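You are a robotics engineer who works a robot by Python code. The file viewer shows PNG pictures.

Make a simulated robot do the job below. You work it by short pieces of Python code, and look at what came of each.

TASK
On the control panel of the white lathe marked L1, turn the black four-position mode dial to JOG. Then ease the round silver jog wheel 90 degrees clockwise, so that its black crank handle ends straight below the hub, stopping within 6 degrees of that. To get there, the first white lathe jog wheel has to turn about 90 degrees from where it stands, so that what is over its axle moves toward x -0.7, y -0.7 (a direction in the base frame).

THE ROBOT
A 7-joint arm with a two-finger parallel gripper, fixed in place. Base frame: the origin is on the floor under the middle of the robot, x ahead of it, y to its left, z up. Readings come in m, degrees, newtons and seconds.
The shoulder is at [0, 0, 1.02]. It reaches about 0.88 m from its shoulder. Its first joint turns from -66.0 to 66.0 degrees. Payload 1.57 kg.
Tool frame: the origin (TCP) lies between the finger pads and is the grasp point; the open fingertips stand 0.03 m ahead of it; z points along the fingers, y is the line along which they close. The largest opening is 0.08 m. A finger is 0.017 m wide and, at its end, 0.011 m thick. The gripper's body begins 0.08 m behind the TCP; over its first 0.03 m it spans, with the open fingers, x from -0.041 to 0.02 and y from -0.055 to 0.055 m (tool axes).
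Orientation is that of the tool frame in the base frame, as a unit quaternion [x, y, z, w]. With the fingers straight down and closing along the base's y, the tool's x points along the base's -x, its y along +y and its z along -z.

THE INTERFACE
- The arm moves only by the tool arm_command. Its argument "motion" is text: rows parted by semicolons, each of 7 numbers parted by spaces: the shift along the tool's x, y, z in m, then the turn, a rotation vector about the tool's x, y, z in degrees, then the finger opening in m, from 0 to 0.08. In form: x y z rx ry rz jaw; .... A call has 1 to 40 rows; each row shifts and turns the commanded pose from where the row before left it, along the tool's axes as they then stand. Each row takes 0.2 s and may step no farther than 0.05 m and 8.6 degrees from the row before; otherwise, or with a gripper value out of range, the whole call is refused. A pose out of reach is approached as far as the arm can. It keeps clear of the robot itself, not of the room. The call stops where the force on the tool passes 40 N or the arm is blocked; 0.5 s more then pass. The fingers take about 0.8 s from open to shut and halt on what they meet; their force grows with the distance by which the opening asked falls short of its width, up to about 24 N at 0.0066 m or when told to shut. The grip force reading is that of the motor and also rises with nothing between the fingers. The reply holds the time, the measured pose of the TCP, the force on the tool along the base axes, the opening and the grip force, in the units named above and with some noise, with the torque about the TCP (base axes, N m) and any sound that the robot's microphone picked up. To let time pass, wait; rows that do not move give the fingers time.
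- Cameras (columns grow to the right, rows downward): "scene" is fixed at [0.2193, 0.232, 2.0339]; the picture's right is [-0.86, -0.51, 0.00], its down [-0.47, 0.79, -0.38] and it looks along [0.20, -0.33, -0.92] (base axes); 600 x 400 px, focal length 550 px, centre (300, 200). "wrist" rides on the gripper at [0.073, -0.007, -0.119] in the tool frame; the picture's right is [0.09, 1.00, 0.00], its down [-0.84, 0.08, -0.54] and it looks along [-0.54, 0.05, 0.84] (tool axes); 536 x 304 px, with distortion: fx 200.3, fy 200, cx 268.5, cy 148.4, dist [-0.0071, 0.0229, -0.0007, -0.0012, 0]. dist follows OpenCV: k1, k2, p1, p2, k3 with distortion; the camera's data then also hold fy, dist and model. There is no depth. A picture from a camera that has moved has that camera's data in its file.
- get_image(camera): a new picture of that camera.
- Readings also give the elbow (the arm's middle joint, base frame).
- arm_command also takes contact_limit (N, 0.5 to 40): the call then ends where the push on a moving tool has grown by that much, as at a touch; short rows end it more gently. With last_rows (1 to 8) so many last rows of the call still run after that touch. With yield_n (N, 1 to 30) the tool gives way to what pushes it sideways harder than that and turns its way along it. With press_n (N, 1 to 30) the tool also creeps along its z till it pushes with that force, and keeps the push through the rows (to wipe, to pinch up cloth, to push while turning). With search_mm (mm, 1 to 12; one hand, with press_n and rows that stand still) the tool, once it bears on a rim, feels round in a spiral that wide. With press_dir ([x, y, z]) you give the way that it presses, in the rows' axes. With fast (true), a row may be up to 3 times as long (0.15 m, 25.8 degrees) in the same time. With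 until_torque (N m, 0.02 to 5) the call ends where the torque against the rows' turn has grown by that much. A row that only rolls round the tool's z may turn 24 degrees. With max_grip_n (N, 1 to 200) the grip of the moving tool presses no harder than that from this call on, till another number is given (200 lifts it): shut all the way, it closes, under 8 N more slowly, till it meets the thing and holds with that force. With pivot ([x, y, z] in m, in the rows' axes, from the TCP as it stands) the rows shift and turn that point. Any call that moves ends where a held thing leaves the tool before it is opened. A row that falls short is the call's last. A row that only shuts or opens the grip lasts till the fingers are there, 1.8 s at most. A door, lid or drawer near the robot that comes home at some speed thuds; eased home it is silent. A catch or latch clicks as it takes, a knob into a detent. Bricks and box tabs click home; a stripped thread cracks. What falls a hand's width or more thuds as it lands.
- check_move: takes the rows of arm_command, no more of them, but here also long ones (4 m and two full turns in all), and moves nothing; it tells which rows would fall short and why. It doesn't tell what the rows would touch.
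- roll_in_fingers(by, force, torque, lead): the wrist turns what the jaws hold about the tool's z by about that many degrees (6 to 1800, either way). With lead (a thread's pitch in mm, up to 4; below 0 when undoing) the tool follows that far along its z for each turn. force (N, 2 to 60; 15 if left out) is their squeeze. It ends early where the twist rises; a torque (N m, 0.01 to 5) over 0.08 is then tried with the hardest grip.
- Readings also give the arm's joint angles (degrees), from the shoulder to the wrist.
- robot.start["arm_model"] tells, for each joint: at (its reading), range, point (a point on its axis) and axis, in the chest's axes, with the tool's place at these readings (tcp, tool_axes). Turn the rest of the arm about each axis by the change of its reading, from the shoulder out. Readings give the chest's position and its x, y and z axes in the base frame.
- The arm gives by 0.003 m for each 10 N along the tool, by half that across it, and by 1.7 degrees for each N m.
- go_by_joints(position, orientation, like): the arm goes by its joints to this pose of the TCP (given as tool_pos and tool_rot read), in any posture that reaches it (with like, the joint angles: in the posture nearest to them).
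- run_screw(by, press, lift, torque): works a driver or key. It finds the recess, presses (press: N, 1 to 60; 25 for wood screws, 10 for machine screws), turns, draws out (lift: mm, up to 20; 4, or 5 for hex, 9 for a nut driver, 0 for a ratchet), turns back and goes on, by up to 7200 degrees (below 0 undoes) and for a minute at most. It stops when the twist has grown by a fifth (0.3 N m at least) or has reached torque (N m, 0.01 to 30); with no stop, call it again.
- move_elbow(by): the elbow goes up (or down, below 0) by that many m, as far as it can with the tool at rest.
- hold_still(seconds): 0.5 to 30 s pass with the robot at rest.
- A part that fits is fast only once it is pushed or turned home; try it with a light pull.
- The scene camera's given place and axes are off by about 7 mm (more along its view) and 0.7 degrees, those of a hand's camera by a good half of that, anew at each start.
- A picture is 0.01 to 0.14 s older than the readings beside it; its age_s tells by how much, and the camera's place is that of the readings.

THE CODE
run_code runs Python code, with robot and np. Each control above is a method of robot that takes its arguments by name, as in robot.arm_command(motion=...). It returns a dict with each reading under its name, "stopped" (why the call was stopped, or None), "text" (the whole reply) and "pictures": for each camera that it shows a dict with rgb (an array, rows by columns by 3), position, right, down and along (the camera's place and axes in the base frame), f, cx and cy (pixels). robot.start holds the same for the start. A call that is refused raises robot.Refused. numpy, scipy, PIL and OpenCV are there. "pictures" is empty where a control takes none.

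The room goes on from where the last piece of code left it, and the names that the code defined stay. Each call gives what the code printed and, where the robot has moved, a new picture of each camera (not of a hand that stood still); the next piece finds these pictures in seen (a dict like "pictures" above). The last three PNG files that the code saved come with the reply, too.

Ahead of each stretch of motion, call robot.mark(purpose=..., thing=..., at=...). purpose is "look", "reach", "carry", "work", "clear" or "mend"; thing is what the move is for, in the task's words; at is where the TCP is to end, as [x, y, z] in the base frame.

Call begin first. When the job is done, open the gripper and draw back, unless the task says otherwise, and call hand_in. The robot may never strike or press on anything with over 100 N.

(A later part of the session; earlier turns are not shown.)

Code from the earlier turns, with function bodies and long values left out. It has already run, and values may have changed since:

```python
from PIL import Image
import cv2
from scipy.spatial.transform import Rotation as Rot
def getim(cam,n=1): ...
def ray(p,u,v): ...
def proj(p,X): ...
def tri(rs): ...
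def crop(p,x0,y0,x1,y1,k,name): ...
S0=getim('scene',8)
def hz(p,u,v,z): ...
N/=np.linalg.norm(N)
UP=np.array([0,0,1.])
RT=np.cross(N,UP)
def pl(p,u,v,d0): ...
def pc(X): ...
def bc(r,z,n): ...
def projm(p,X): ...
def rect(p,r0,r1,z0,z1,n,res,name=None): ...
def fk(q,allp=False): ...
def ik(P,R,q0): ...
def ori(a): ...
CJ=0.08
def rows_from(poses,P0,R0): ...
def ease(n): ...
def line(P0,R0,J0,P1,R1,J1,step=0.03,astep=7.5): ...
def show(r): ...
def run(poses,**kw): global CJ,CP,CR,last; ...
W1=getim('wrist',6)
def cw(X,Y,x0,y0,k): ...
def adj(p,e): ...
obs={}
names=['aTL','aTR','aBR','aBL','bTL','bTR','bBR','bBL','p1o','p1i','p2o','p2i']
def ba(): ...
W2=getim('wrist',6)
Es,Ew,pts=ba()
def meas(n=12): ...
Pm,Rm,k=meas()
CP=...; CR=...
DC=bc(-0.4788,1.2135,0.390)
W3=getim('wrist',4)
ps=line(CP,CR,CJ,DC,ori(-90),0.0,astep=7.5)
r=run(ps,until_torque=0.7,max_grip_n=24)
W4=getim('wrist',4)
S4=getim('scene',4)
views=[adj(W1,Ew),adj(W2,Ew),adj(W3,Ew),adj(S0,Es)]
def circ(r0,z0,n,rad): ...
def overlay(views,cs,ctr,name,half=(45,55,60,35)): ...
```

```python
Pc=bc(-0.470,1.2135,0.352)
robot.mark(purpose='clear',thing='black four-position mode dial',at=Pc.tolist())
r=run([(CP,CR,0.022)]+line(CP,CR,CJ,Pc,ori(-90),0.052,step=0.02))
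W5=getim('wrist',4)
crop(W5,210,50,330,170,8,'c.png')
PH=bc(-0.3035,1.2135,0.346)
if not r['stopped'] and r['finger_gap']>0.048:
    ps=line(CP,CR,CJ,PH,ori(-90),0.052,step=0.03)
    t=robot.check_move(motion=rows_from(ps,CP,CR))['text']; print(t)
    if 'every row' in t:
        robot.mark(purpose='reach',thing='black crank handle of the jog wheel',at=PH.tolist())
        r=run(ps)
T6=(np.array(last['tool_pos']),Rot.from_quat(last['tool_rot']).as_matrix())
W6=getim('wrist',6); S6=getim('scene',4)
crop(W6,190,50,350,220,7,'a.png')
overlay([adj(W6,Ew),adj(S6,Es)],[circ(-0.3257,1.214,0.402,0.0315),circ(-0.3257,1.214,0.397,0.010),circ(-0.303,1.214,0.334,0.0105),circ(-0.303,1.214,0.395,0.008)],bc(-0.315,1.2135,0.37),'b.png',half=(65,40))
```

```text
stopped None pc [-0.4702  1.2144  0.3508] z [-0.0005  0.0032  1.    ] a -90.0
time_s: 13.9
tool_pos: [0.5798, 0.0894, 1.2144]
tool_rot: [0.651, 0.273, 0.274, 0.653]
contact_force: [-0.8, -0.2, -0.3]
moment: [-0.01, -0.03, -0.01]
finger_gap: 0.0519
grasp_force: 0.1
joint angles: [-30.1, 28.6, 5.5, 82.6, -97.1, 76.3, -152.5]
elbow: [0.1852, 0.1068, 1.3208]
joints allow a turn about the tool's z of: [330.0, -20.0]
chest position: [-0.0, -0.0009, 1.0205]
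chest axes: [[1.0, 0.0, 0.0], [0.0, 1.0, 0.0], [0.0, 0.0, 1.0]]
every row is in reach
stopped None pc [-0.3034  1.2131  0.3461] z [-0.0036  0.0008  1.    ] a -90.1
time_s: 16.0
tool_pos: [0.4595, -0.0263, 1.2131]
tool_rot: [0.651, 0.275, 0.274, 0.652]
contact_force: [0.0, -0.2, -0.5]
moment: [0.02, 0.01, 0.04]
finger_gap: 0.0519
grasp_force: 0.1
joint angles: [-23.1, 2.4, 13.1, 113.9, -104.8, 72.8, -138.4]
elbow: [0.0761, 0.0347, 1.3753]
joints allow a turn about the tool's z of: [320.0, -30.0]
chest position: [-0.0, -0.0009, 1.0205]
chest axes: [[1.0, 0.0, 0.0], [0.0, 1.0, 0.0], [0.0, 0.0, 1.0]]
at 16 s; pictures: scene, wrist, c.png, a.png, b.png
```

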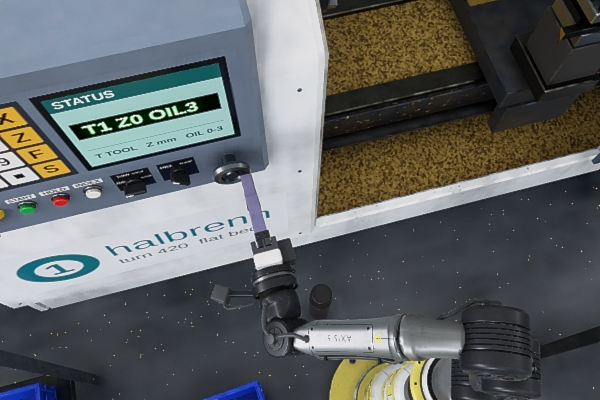

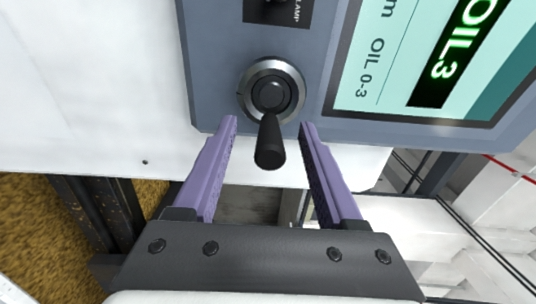

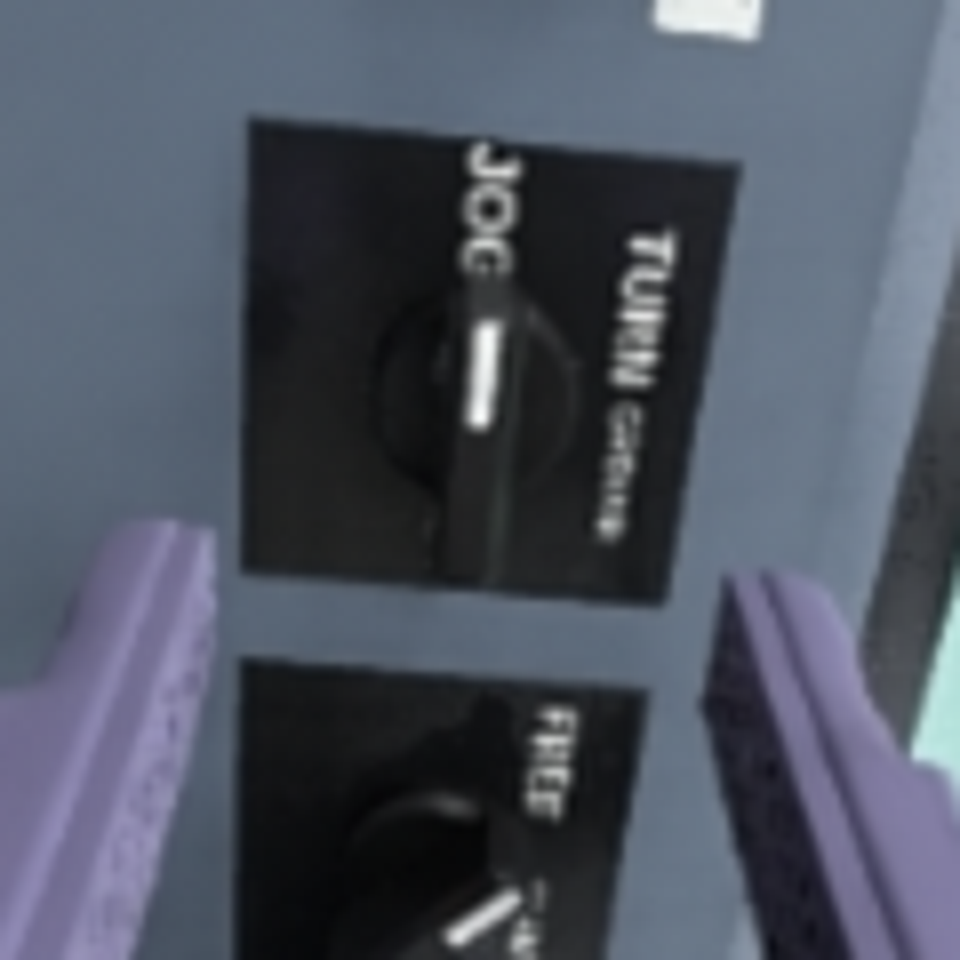

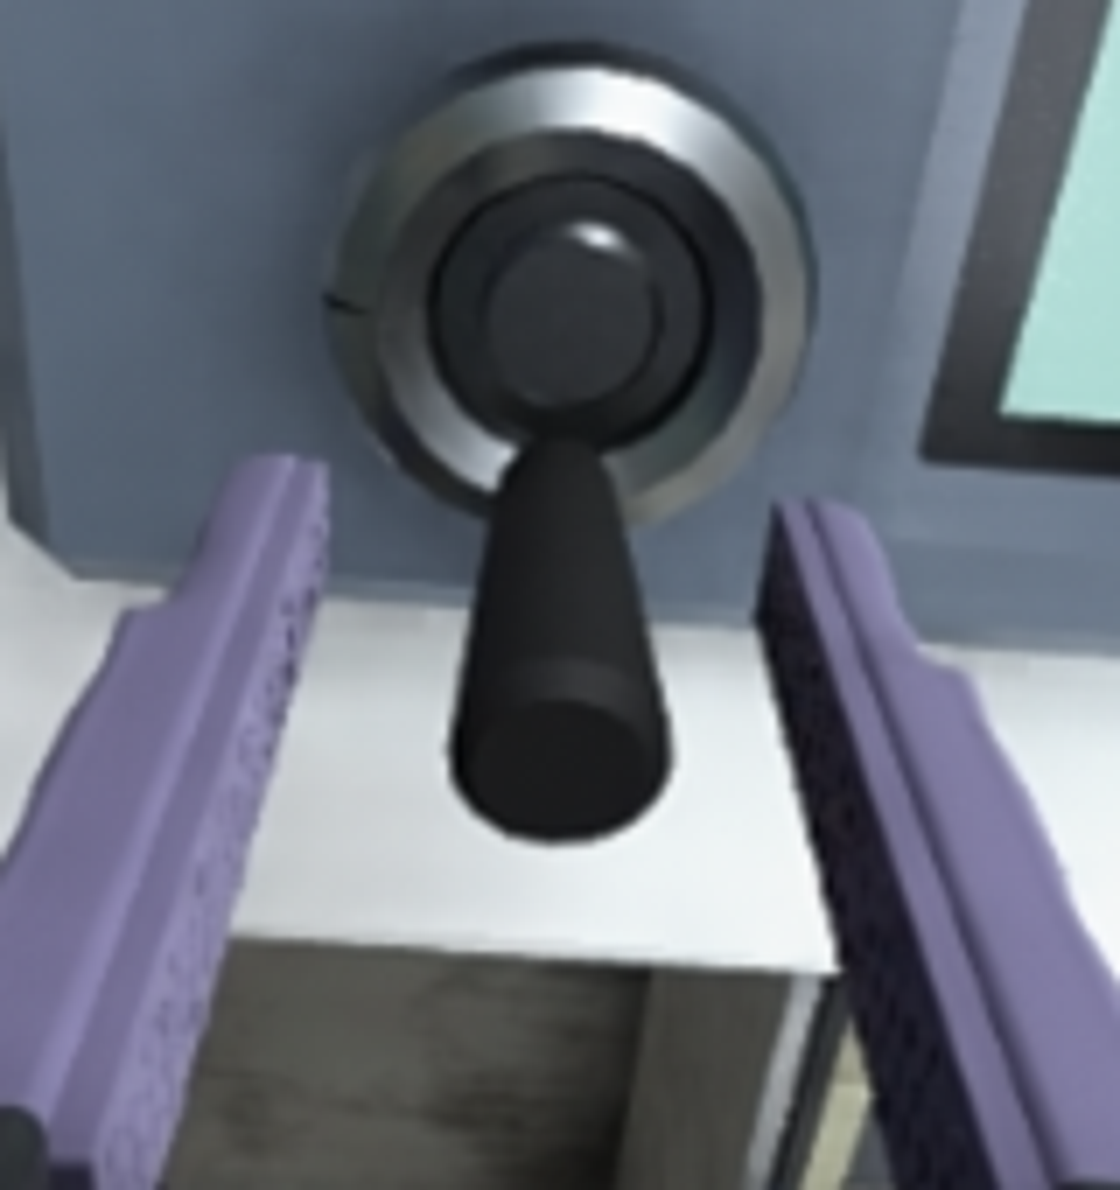

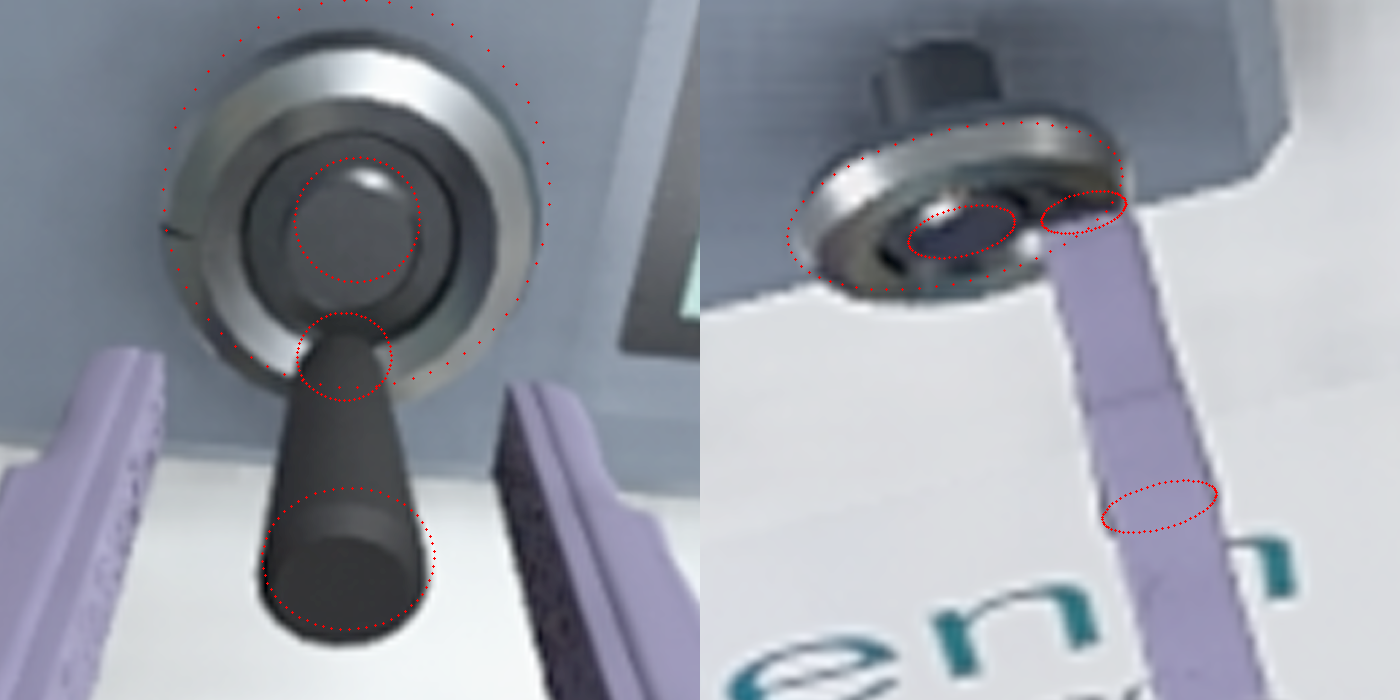

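```python
for k,v in {'aBL':(249,116),'aTL':(743,162),'aTR':(667,607),'aBR':(242,574),'bBL':(240,657),'bTL':(651,691)}.items(): obs[k].append(('w',W5,cw(*v,210,50,8)))
for k,v in {'aBL':(221,204),'aTL':(875,263),'aBR':(224,765)}.items(): obs[k].append(('w',W4,cw(*v,210,60,9)))
for k,v in {'aTL':(349,8),'aTR':(858,376),'aBL':(27,511),'bTL':(956,450)}.items(): obs[k].append(('w',W3,cw(*v,220,70,9)))
def ov(p,E,ctr,h,X,Y):
    c=proj(adj(p,E),ctr).round(); k=350/h; return (c[0]-h+X/k,c[1]-h+Y/k)
c0=bc(-0.315,1.2135,0.38)
obs['hub']=[('w',W6,cw(569,325,190,50,7)),('w',W1,cw(473,428,345,110,12)),('w',W2,ov(W2,Ew,c0,55,266,247)),('w',W3,ov(W3,Ew,c0,60,261,236)),('s',S0,ov(S0,Es,c0,35,262,273))]
obs['htip'].append(('w',W6,cw(559,767,190,50,7)))
obs['scrBR']=[('w',W6,cw(1000,414,190,50,7)),('w',W2,cw(348,107,380,130,7)),('w',W1,cw(1508,503,120,0,5)),('s',S0,cw(224,669,190,0,5))]
obs['screw2']=[('w',W6,(144.5,161.5)),('s',S0,cw(548,856,190,0,5))]
Es,Ew,pts=ba()
print('centre',pc(np.mean([pts[k] for k in names[:4]],0)))
h=pc(pts['hub']);t=pc(pts['htip'])
overlay([adj(W6,Ew),adj(S0,Es),adj(W1,Ew),adj(W2,Ew)],[circ(h[0],h[1],0.402,0.030),circ(*h,0.009),circ(t[0],t[1],t[2]+0.003,0.0105),circ(t[0],t[1],0.395,0.007)],bc(-0.315,1.2135,0.37),'b.png',half=(65,40,50,65))
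```

```text
cost 31.94544032177826 170 [ 0.0016 -0.0016  0.0117  0.0005  0.0037  0.0114  0.0011 -0.0009 -0.0035
 -0.0054  0.001   0.007 ]
aTL [-0.5074  1.2443  0.4308]
aTR [-0.4484  1.2443  0.4305]
aBR [-0.4483  1.185   0.431 ]
aBL [-0.5075  1.1854  0.4312]
bTL [-0.4351  1.2442  0.4304]
bTR [-0.376   1.2439  0.4307]
bBR [-0.3756  1.1848  0.4311]
bBL [-0.4353  1.1852  0.4308]
p1o [-0.4868  1.2287  0.4036]
p1i [-0.4805  1.2182  0.4033]
p2o [-0.4174  1.2259  0.4035]
p2i [-0.4084  1.2171  0.4035]
screw1 [-0.1942  1.3287  0.4517]
screw3 [-0.1961  0.6968  0.4462]
logo [-0.7474  0.8456  0.4586]
htip [-0.3022  1.214   0.3296]
hub [-0.3227  1.2143  0.3962]
scrBR [-0.303   1.2836  0.4305]
screw2 [-0.1949  1.0484  0.452 ]
centre [-0.4779  1.2148  0.4309]
at 16 s; pictures: b.png
```

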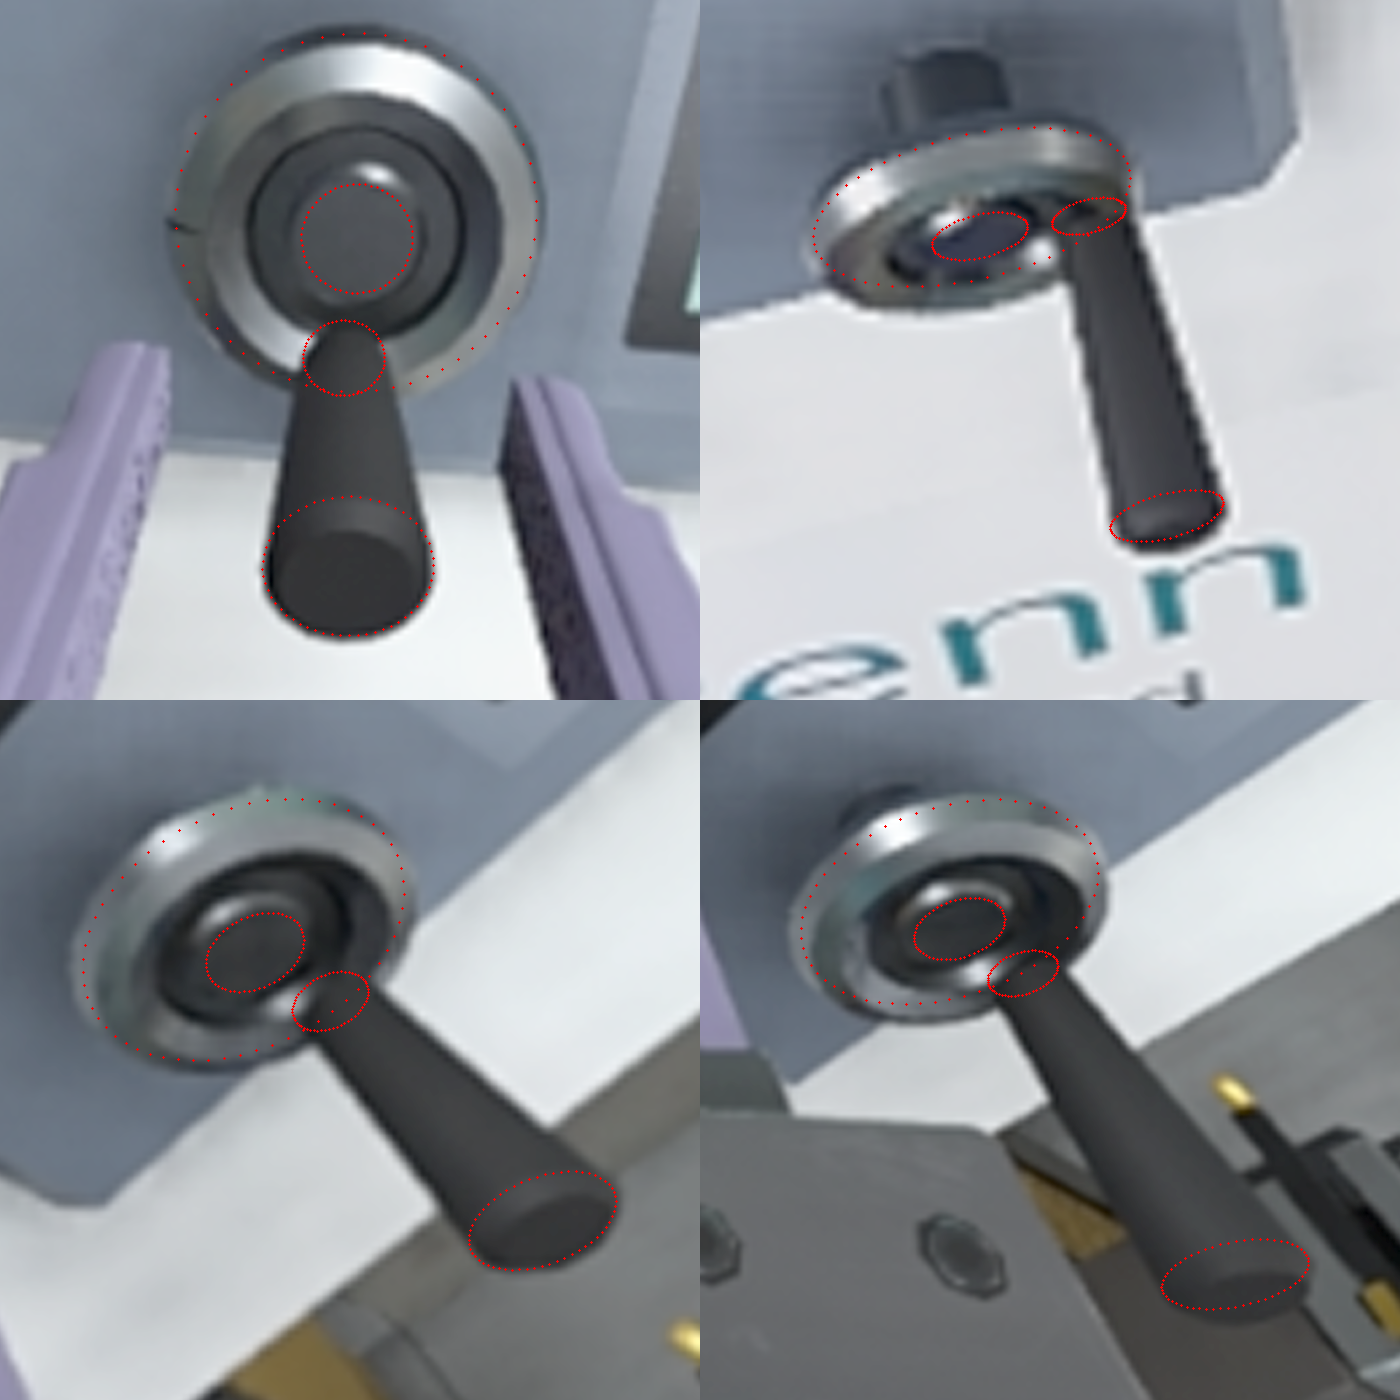

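```python
PH=bc(-0.3025,1.2143,0.346)
robot.mark(purpose='reach',thing='black crank handle of the jog wheel',at=PH.tolist())
r=run([(PH,ori(-90),0.032),(PH,ori(-90),0.0)],max_grip_n=12)
W7=getim('wrist',6)
crop(W7,190,50,350,220,7,'a.png')
```

```text
stopped None pc [-0.3023  1.2157  0.3452] z [-0.0036  0.0008  1.    ] a -90.1
time_s: 17.7
tool_pos: [0.4581, -0.0264, 1.2157]
tool_rot: [0.651, 0.275, 0.274, 0.652]
contact_force: [-1.0, -0.1, -0.2]
moment: [0.0, -0.02, -0.01]
finger_gap: 0.0218
grasp_force: 11.6
joint angles: [-23.1, 2.1, 13.0, 114.1, -104.8, 72.8, -138.6]
elbow: [0.0744, 0.0301, 1.3741]
joints allow a turn about the tool's z of: [320.0, -30.0]
chest position: [-0.0, -0.0009, 1.0205]
chest axes: [[1.0, 0.0, 0.0], [0.0, 1.0, 0.0], [0.0, 0.0, 1.0]]
at 18 s; pictures: scene, wrist, a.png
```

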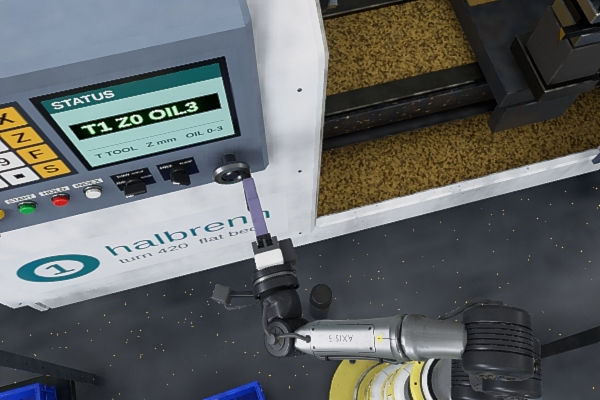

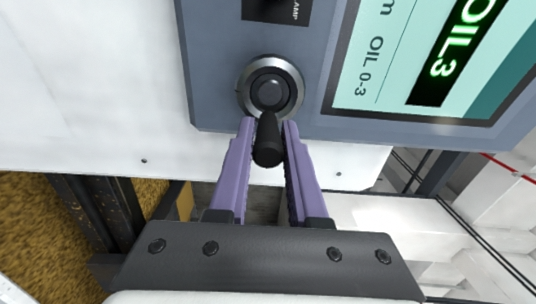

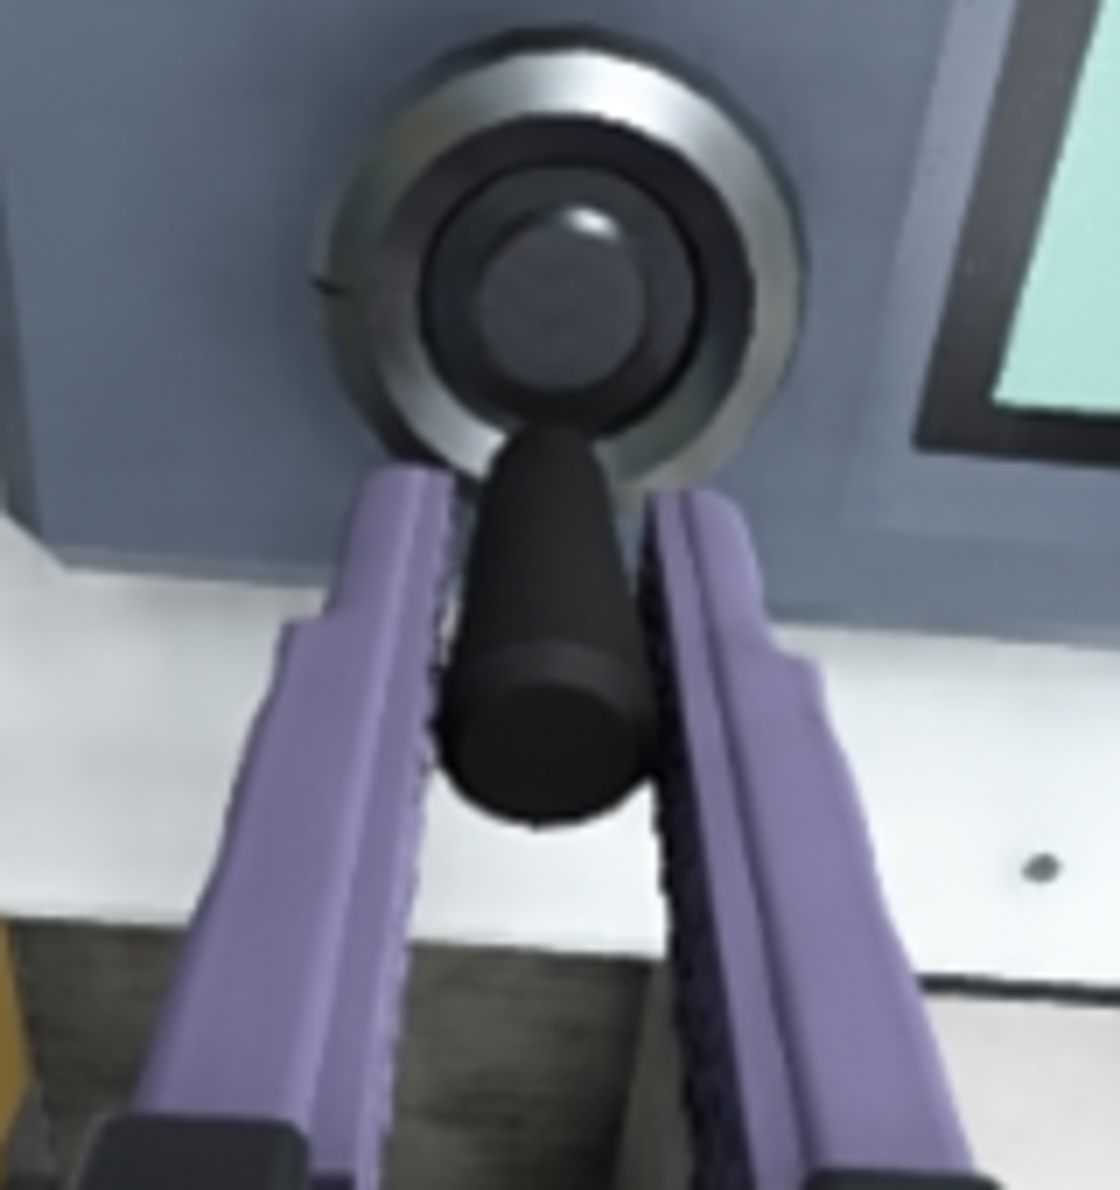

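```python
RAD=0.0207; HC=np.array([-0.3025-RAD,1.2143])
def arc(th): return (bc(HC[0]+RAD*np.cos(np.radians(th)),HC[1]-RAD*np.sin(np.radians(th)),0.346),ori(-90+th),0.0)
ps=[arc(90*t) for t in ease(18)]
t=robot.check_move(motion=rows_from(ps,CP,CR))['text']; print(t)
if 'every row' in t:
    robot.mark(purpose='work',thing='round silver jog wheel',at=ps[-1][0].tolist())
    r=run(ps,contact_limit=20)
W8=getim('wrist',8); S8=getim('scene',4)
crop(W8,190,50,350,220,7,'a.png')
h=pc(pts['hub'])
overlay([adj(W8,Ew),adj(S8,Es)],[circ(h[0],h[1],0.402,0.031),circ(*h,0.009),circ(h[0],h[1]-0.0205,0.3326,0.0105),circ(h[0],h[1]-0.0205,0.395,0.007)],bc(-0.322,1.205,0.37),'b.png',half=(65,40))
```

```text
every row is in reach
stopped None pc [-0.323   1.194   0.3451] z [0.0004 0.0035 1.    ] a -0.3
time_s: 22.2
tool_pos: [0.4725, -0.0116, 1.194]
tool_rot: [0.654, -0.266, 0.655, 0.27]
contact_force: [-0.8, 0.4, -2.7]
moment: [-0.09, -0.14, -0.02]
finger_gap: 0.0217
grasp_force: 11.3
joint angles: [-24.4, 1.5, 23.1, 106.3, -104.3, 74.4, -47.4]
elbow: [0.1003, 0.0448, 1.362]
joints allow a turn about the tool's z of: [230.0, -120.0]
chest position: [0.0001, -0.0009, 1.0205]
chest axes: [[1.0, 0.0, -0.0001], [0.0, 1.0, 0.0], [0.0001, 0.0, 1.0]]
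at 22 s; pictures: scene, wrist, a.png, b.png
```

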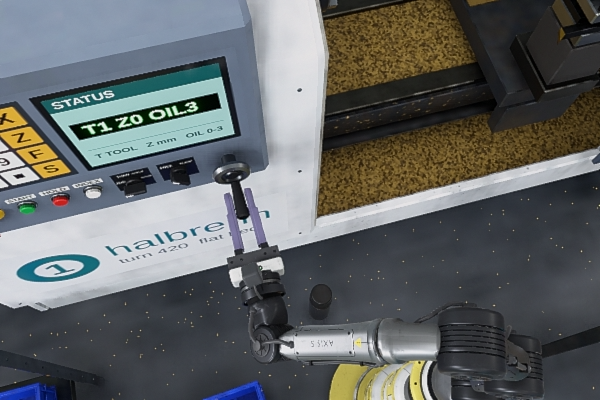

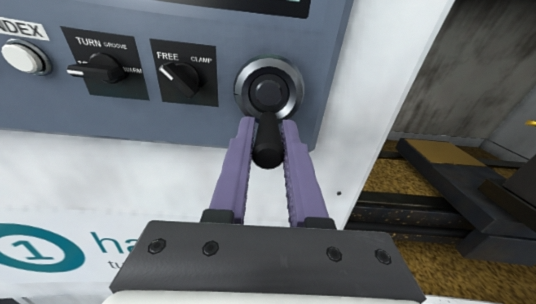

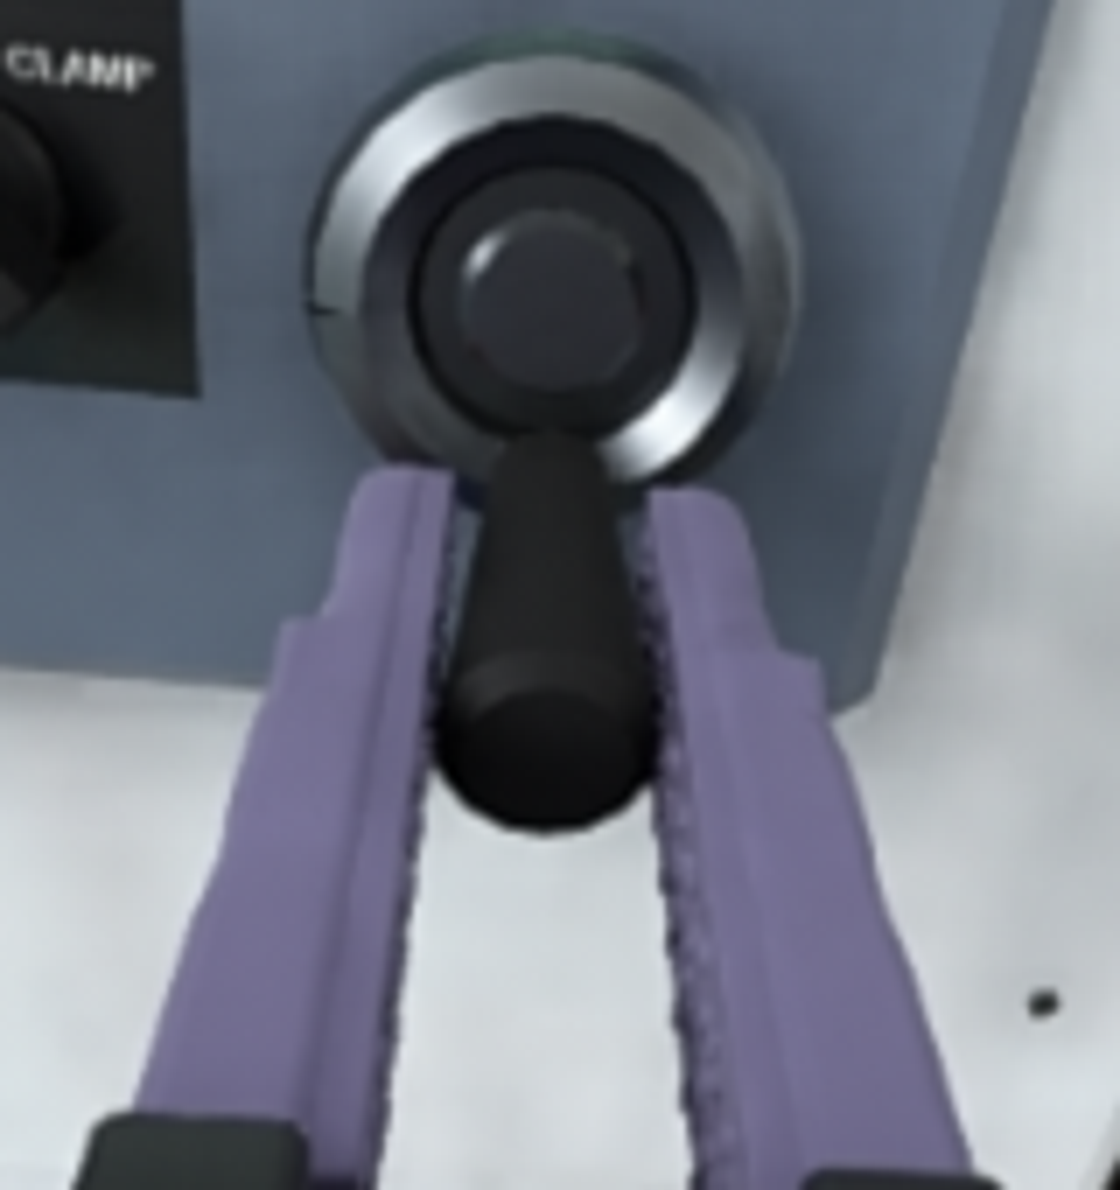

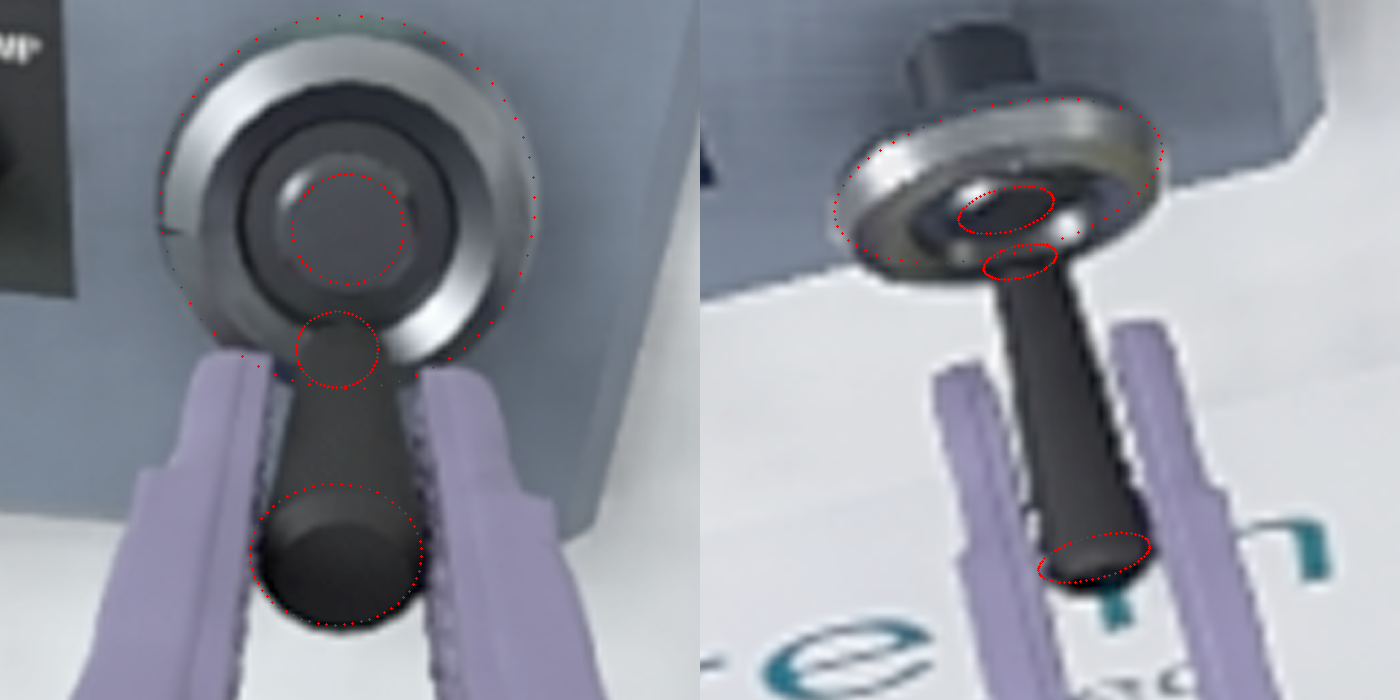

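```python
from scipy.ndimage import map_coordinates, gaussian_filter1d
def samp(p,X):
    u=projm(p,X); g=p['rgb'].astype(float).mean(2); return map_coordinates(g,[u[...,1],u[...,0]],order=3)
def ring(r0,z0,n,rad,t): return (r0+rad*np.cos(t))[...,None]*RT+(z0+rad*np.sin(t))[...,None]*UP+n*N
from scipy.optimize import minimize
def wheel(W):
    p=adj(W,Ew); R=pc(p['down']); t0=np.arctan2(R[1],R[0]); t=t0+np.radians(np.linspace(45,315,90))
    best=min((minimize(lambda x:np.log(samp(p,ring(x[0]/1e3,x[1]/1e3,0.3985,x[2]/1e3,t)).clip(1)+10).mean(),[h[0]*1e3,h[1]*1e3,rr],method='Nelder-Mead',options={'initial_simplex':np.array([h[0]*1e3,h[1]*1e3,rr])+np.r_[np.zeros((1,3)),np.eye(3)*0.6]}) for rr in [17,17.7,18.4]),key=lambda s:s.fun)
    c=best.x/1e3
    im=rect(p,c[0]-0.04,c[0]+0.04,c[1]-0.04,c[1]+0.04,0.3985,0.00016)[:500,:500]
    im=(255*(im/255.)**0.6).astype(np.uint8).copy(); cv2.line(im,(250,0),(250,499),(255,0,0)); cv2.line(im,(0,250),(499,250),(255,0,0))
    tt=t0-np.pi/2+np.radians(np.arange(-15,15,0.1))
    v=np.mean([samp(p,ring(c[0],c[1],0.3985,rr,tt)) for rr in [0.0285,0.0295,0.0305]],0); v=v-gaussian_filter1d(v,50)
    print('centre',c,'mark',np.degrees(tt[v.argmin()])); return im
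Image.fromarray(np.hstack([wheel(W) for W in [W6,W7,W8]])).save('a.png')
for W,hb,tp in [(W6,(569,325),(559,767)),(W7,(561,308),(547,752)),(W8,(552,309),(546,757))]:
    a=pc(pl(adj(W,Ew),*cw(*hb,190,50,7),0.3962));b=pc(pl(adj(W,Ew),*cw(*tp,190,50,7),0.3296)); d=b-a; print(a,b,np.degrees(np.arctan2(-d[1],d[0])))
```

```text
centre [-0.3222  1.2143  0.0174] mark -88.99125619894272
centre [-0.3222  1.2153  0.0174] mark -89.17914500031243
centre [-0.3228  1.2142  0.0173] mark -173.31937832379117
[-0.3223  1.214   0.3962] [-0.3024  1.2138  0.3296] 0.5468802141748321
[-0.3225  1.2151  0.3962] [-0.3018  1.2149  0.3296] 0.6114074137407958
[-0.3228  1.2144  0.3962] [-0.3218  1.1935  0.3296] 87.2467832921485
at 22 s; pictures: a.png
```

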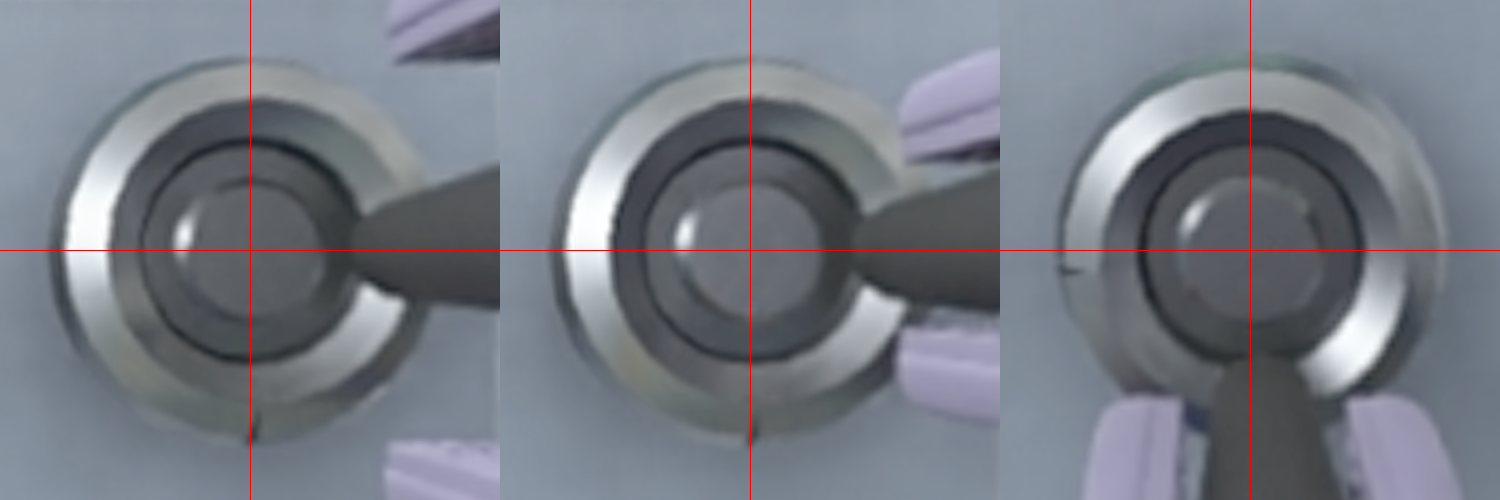

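```python
ps=[arc(92.5),arc(95)]
robot.mark(purpose='work',thing='round silver jog wheel',at=ps[-1][0].tolist())
r=run(ps,contact_limit=20)
W9=getim('wrist',8); S9=getim('scene',4)
crop(W9,190,50,350,220,7,'a.png')
Image.fromarray(np.hstack([wheel(W) for W in [W7,W8,W9]])).save('b.png')
```

```text
stopped None pc [-0.3246  1.1937  0.3459] z [0.0029 0.0042 1.    ] a 4.7
time_s: 23.0
tool_pos: [0.4742, -0.011, 1.1937]
tool_rot: [0.641, -0.295, 0.666, 0.242]
contact_force: [1.0, -2.1, -3.3]
moment: [-0.13, -0.13, 0.05]
finger_gap: 0.0217
grasp_force: 11.4
joint angles: [-24.5, 1.4, 23.5, 105.8, -104.2, 74.5, -42.7]
elbow: [0.0964, 0.0469, 1.3588]
joints allow a turn about the tool's z of: [240.0, -130.0]
chest position: [0.0001, -0.001, 1.0205]
chest axes: [[1.0, 0.0, -0.0001], [0.0, 1.0, 0.0001], [0.0001, -0.0001, 1.0]]
centre [-0.3222  1.2153  0.0174] mark -89.17914500031243
centre [-0.3228  1.2142  0.0173] mark -173.31937832379117
centre [-0.3244  1.2133  0.0175] mark -176.1457574147253
at 23 s; pictures: scene, wrist, a.png, b.png
```

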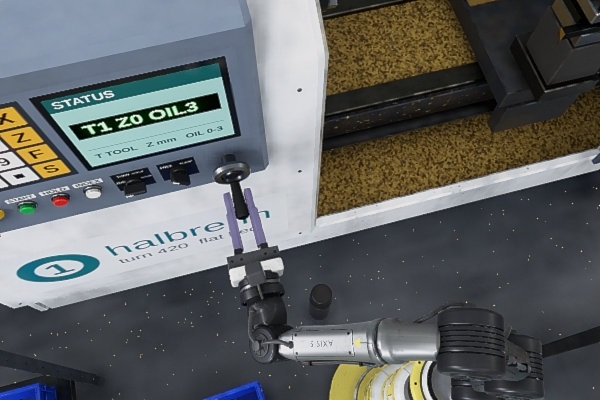

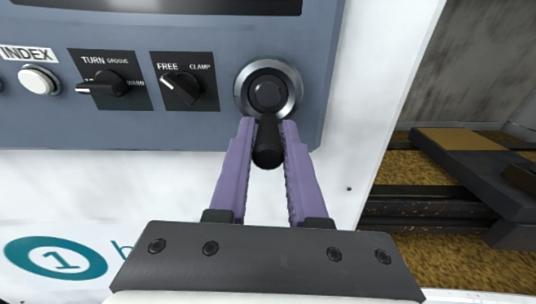

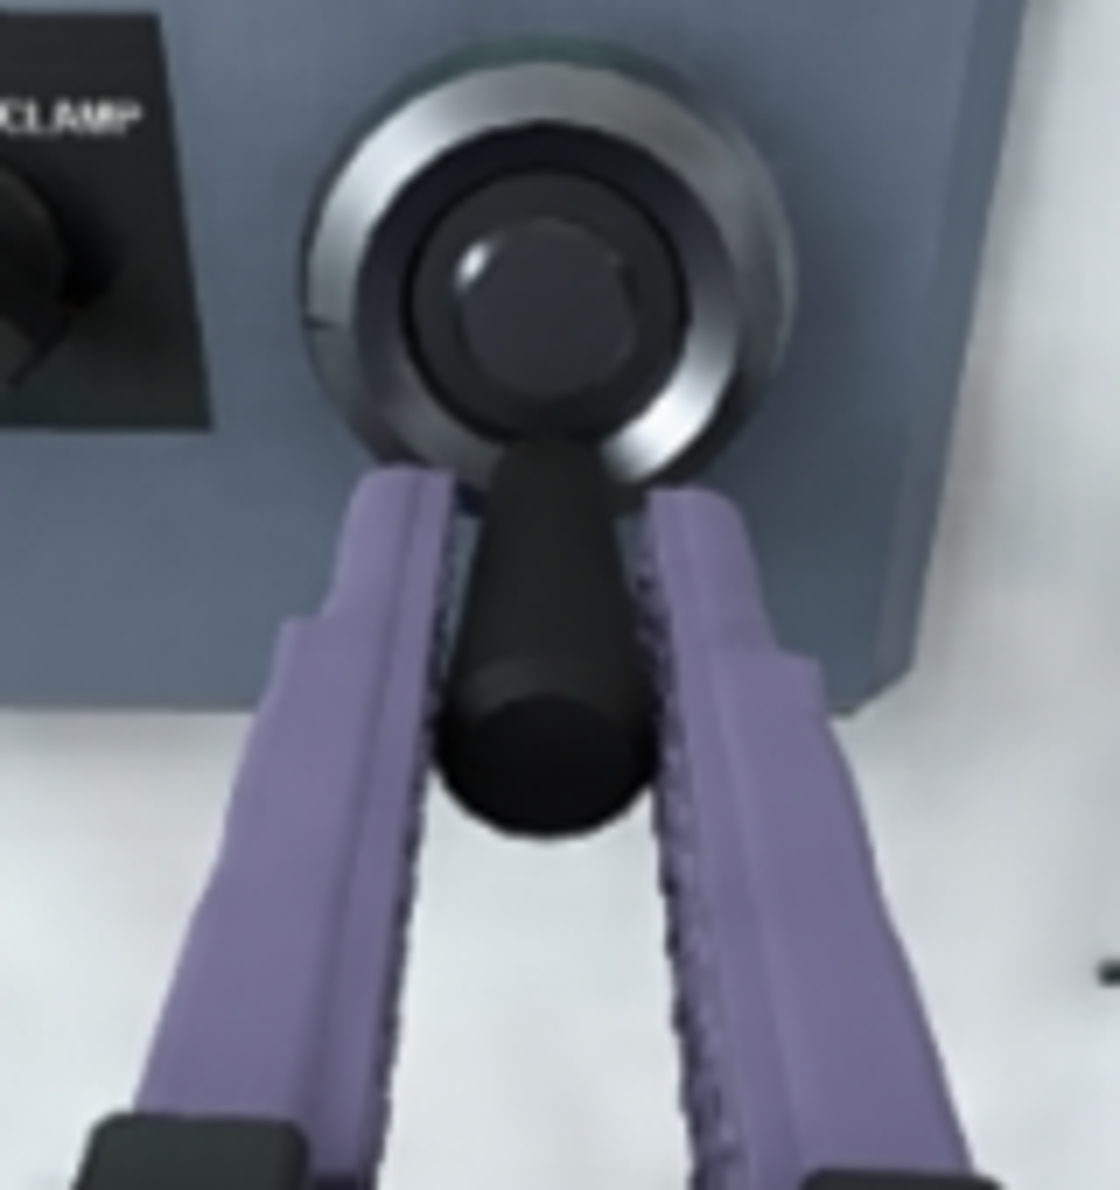

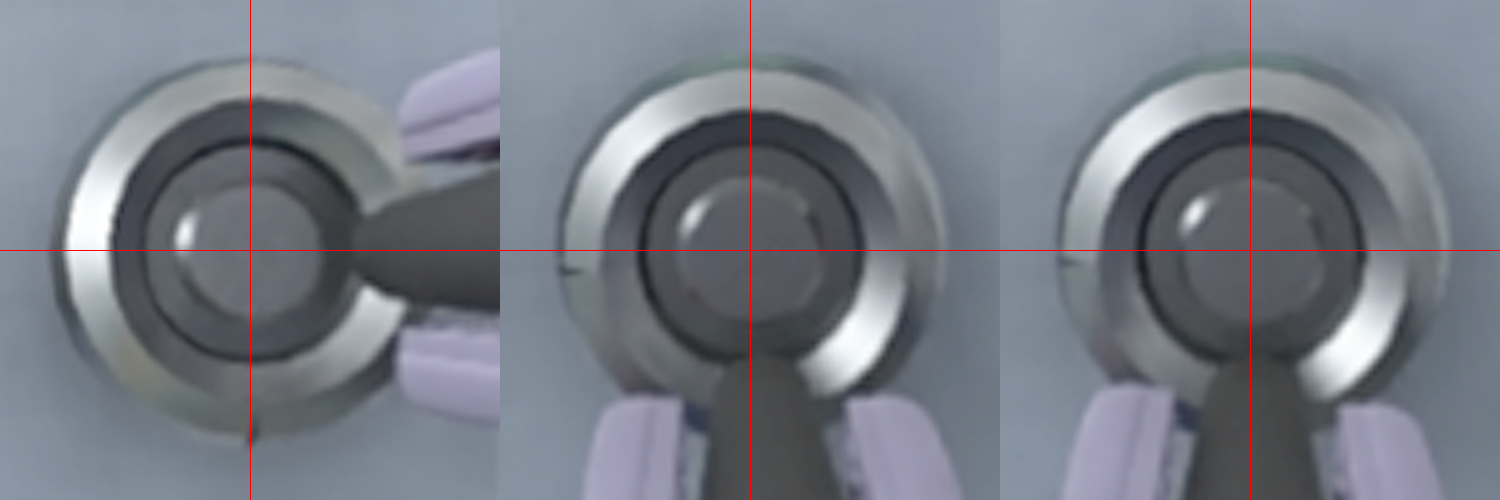

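```python
def handle_angle(W,c,ns=(0.388,0.38,0.372,0.365)):
    p=adj(W,Ew); out=[]
    for n in ns:
        rr=np.arange(-0.0125,0.0125,0.0001)
        v=np.mean([samp(p,(c[0]+rr)[:,None]*RT+(c[1]-0.0207)*UP+(n+dn)*N) for dn in [-0.002,0,0.002]],0)
        g=gaussian_filter1d(v,3,order=1); m=len(rr)//2
        l=rr[25:m-40][g[25:m-40].argmin()]; r_=rr[m+40:-20][g[m+40:-20].argmax()]
        out.append((round(l,4),round(r_,4),round(90-np.degrees((l+r_)/2/0.0207),1)))
    return out
print(handle_angle(W8,(-0.3228,1.2142))); print(handle_angle(W9,(-0.3244,1.2133)))
a=pc(pl(adj(W9,Ew),*cw(546,316,190,50,7),0.3962));b=pc(pl(adj(W9,Ew),*cw(547,763,190,50,7),0.3296)); d=b-a; print(a,b,np.degrees(np.arctan2(-d[1],d[0])))
```

```text
[(np.float64(-0.01), np.float64(0.0084), np.float64(92.2)), (np.float64(-0.0072), np.float64(0.01), np.float64(86.1)), (np.float64(-0.0073), np.float64(0.0102), np.float64(86.0)), (np.float64(-0.0078), np.float64(0.0104), np.float64(86.4))]
[(np.float64(-0.0069), np.float64(0.0091), np.float64(87.0)), (np.float64(-0.0083), np.float64(0.0089), np.float64(89.2)), (np.float64(-0.0084), np.float64(0.0091), np.float64(89.0)), (np.float64(-0.0089), np.float64(0.0093), np.float64(89.4))]
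[-0.3242  1.2132  0.3962] [-0.3243  1.1917  0.3296] 90.33435248585127
at 23 s; pictures: none, as the robot has not moved
```

```python
PE=CP-N*0.125
robot.mark(purpose='clear',thing='round silver jog wheel',at=PE.tolist())
r=run([(CP,CR,0.045)]+line(CP,CR,CJ,PE,CR,0.06,step=0.03))
W10=getim('wrist',8); S10=getim('scene',6)
crop(W10,130,10,350,140,7,'a.png')
crop(S10,90,90,290,230,7,'c.png')
overlay([adj(W10,Ew),adj(S10,Es)],[circ(h[0],h[1],0.402,0.031),circ(*h,0.009),circ(h[0],h[1]-0.0207,0.3326,0.0105),circ(h[0],h[1]-0.0207,0.395,0.007)],bc(-0.322,1.205,0.37),'b.png',half=(38,40))
```

```text
stopped None pc [-0.325   1.1943  0.2202] z [ 0.0001 -0.0004  1.    ] a 5.0
time_s: 26.2
tool_pos: [0.3849, 0.0774, 1.1943]
tool_rot: [0.642, -0.296, 0.665, 0.239]
contact_force: [-0.6, 0.3, 0.4]
moment: [0.02, 0.01, 0.0]
finger_gap: 0.0596
grasp_force: 0.1
joint angles: [-45.6, -2.2, 24.1, 109.6, -89.9, 90.1, -43.5]
elbow: [0.062, 0.0626, 1.3657]
joints allow a turn about the tool's z of: [240.0, -130.0]
chest position: [-0.0, -0.0009, 1.0205]
chest axes: [[1.0, 0.0, 0.0], [0.0, 1.0, 0.0], [0.0, 0.0, 1.0]]
at 26 s; pictures: scene, wrist, a.png, c.png, b.png
```

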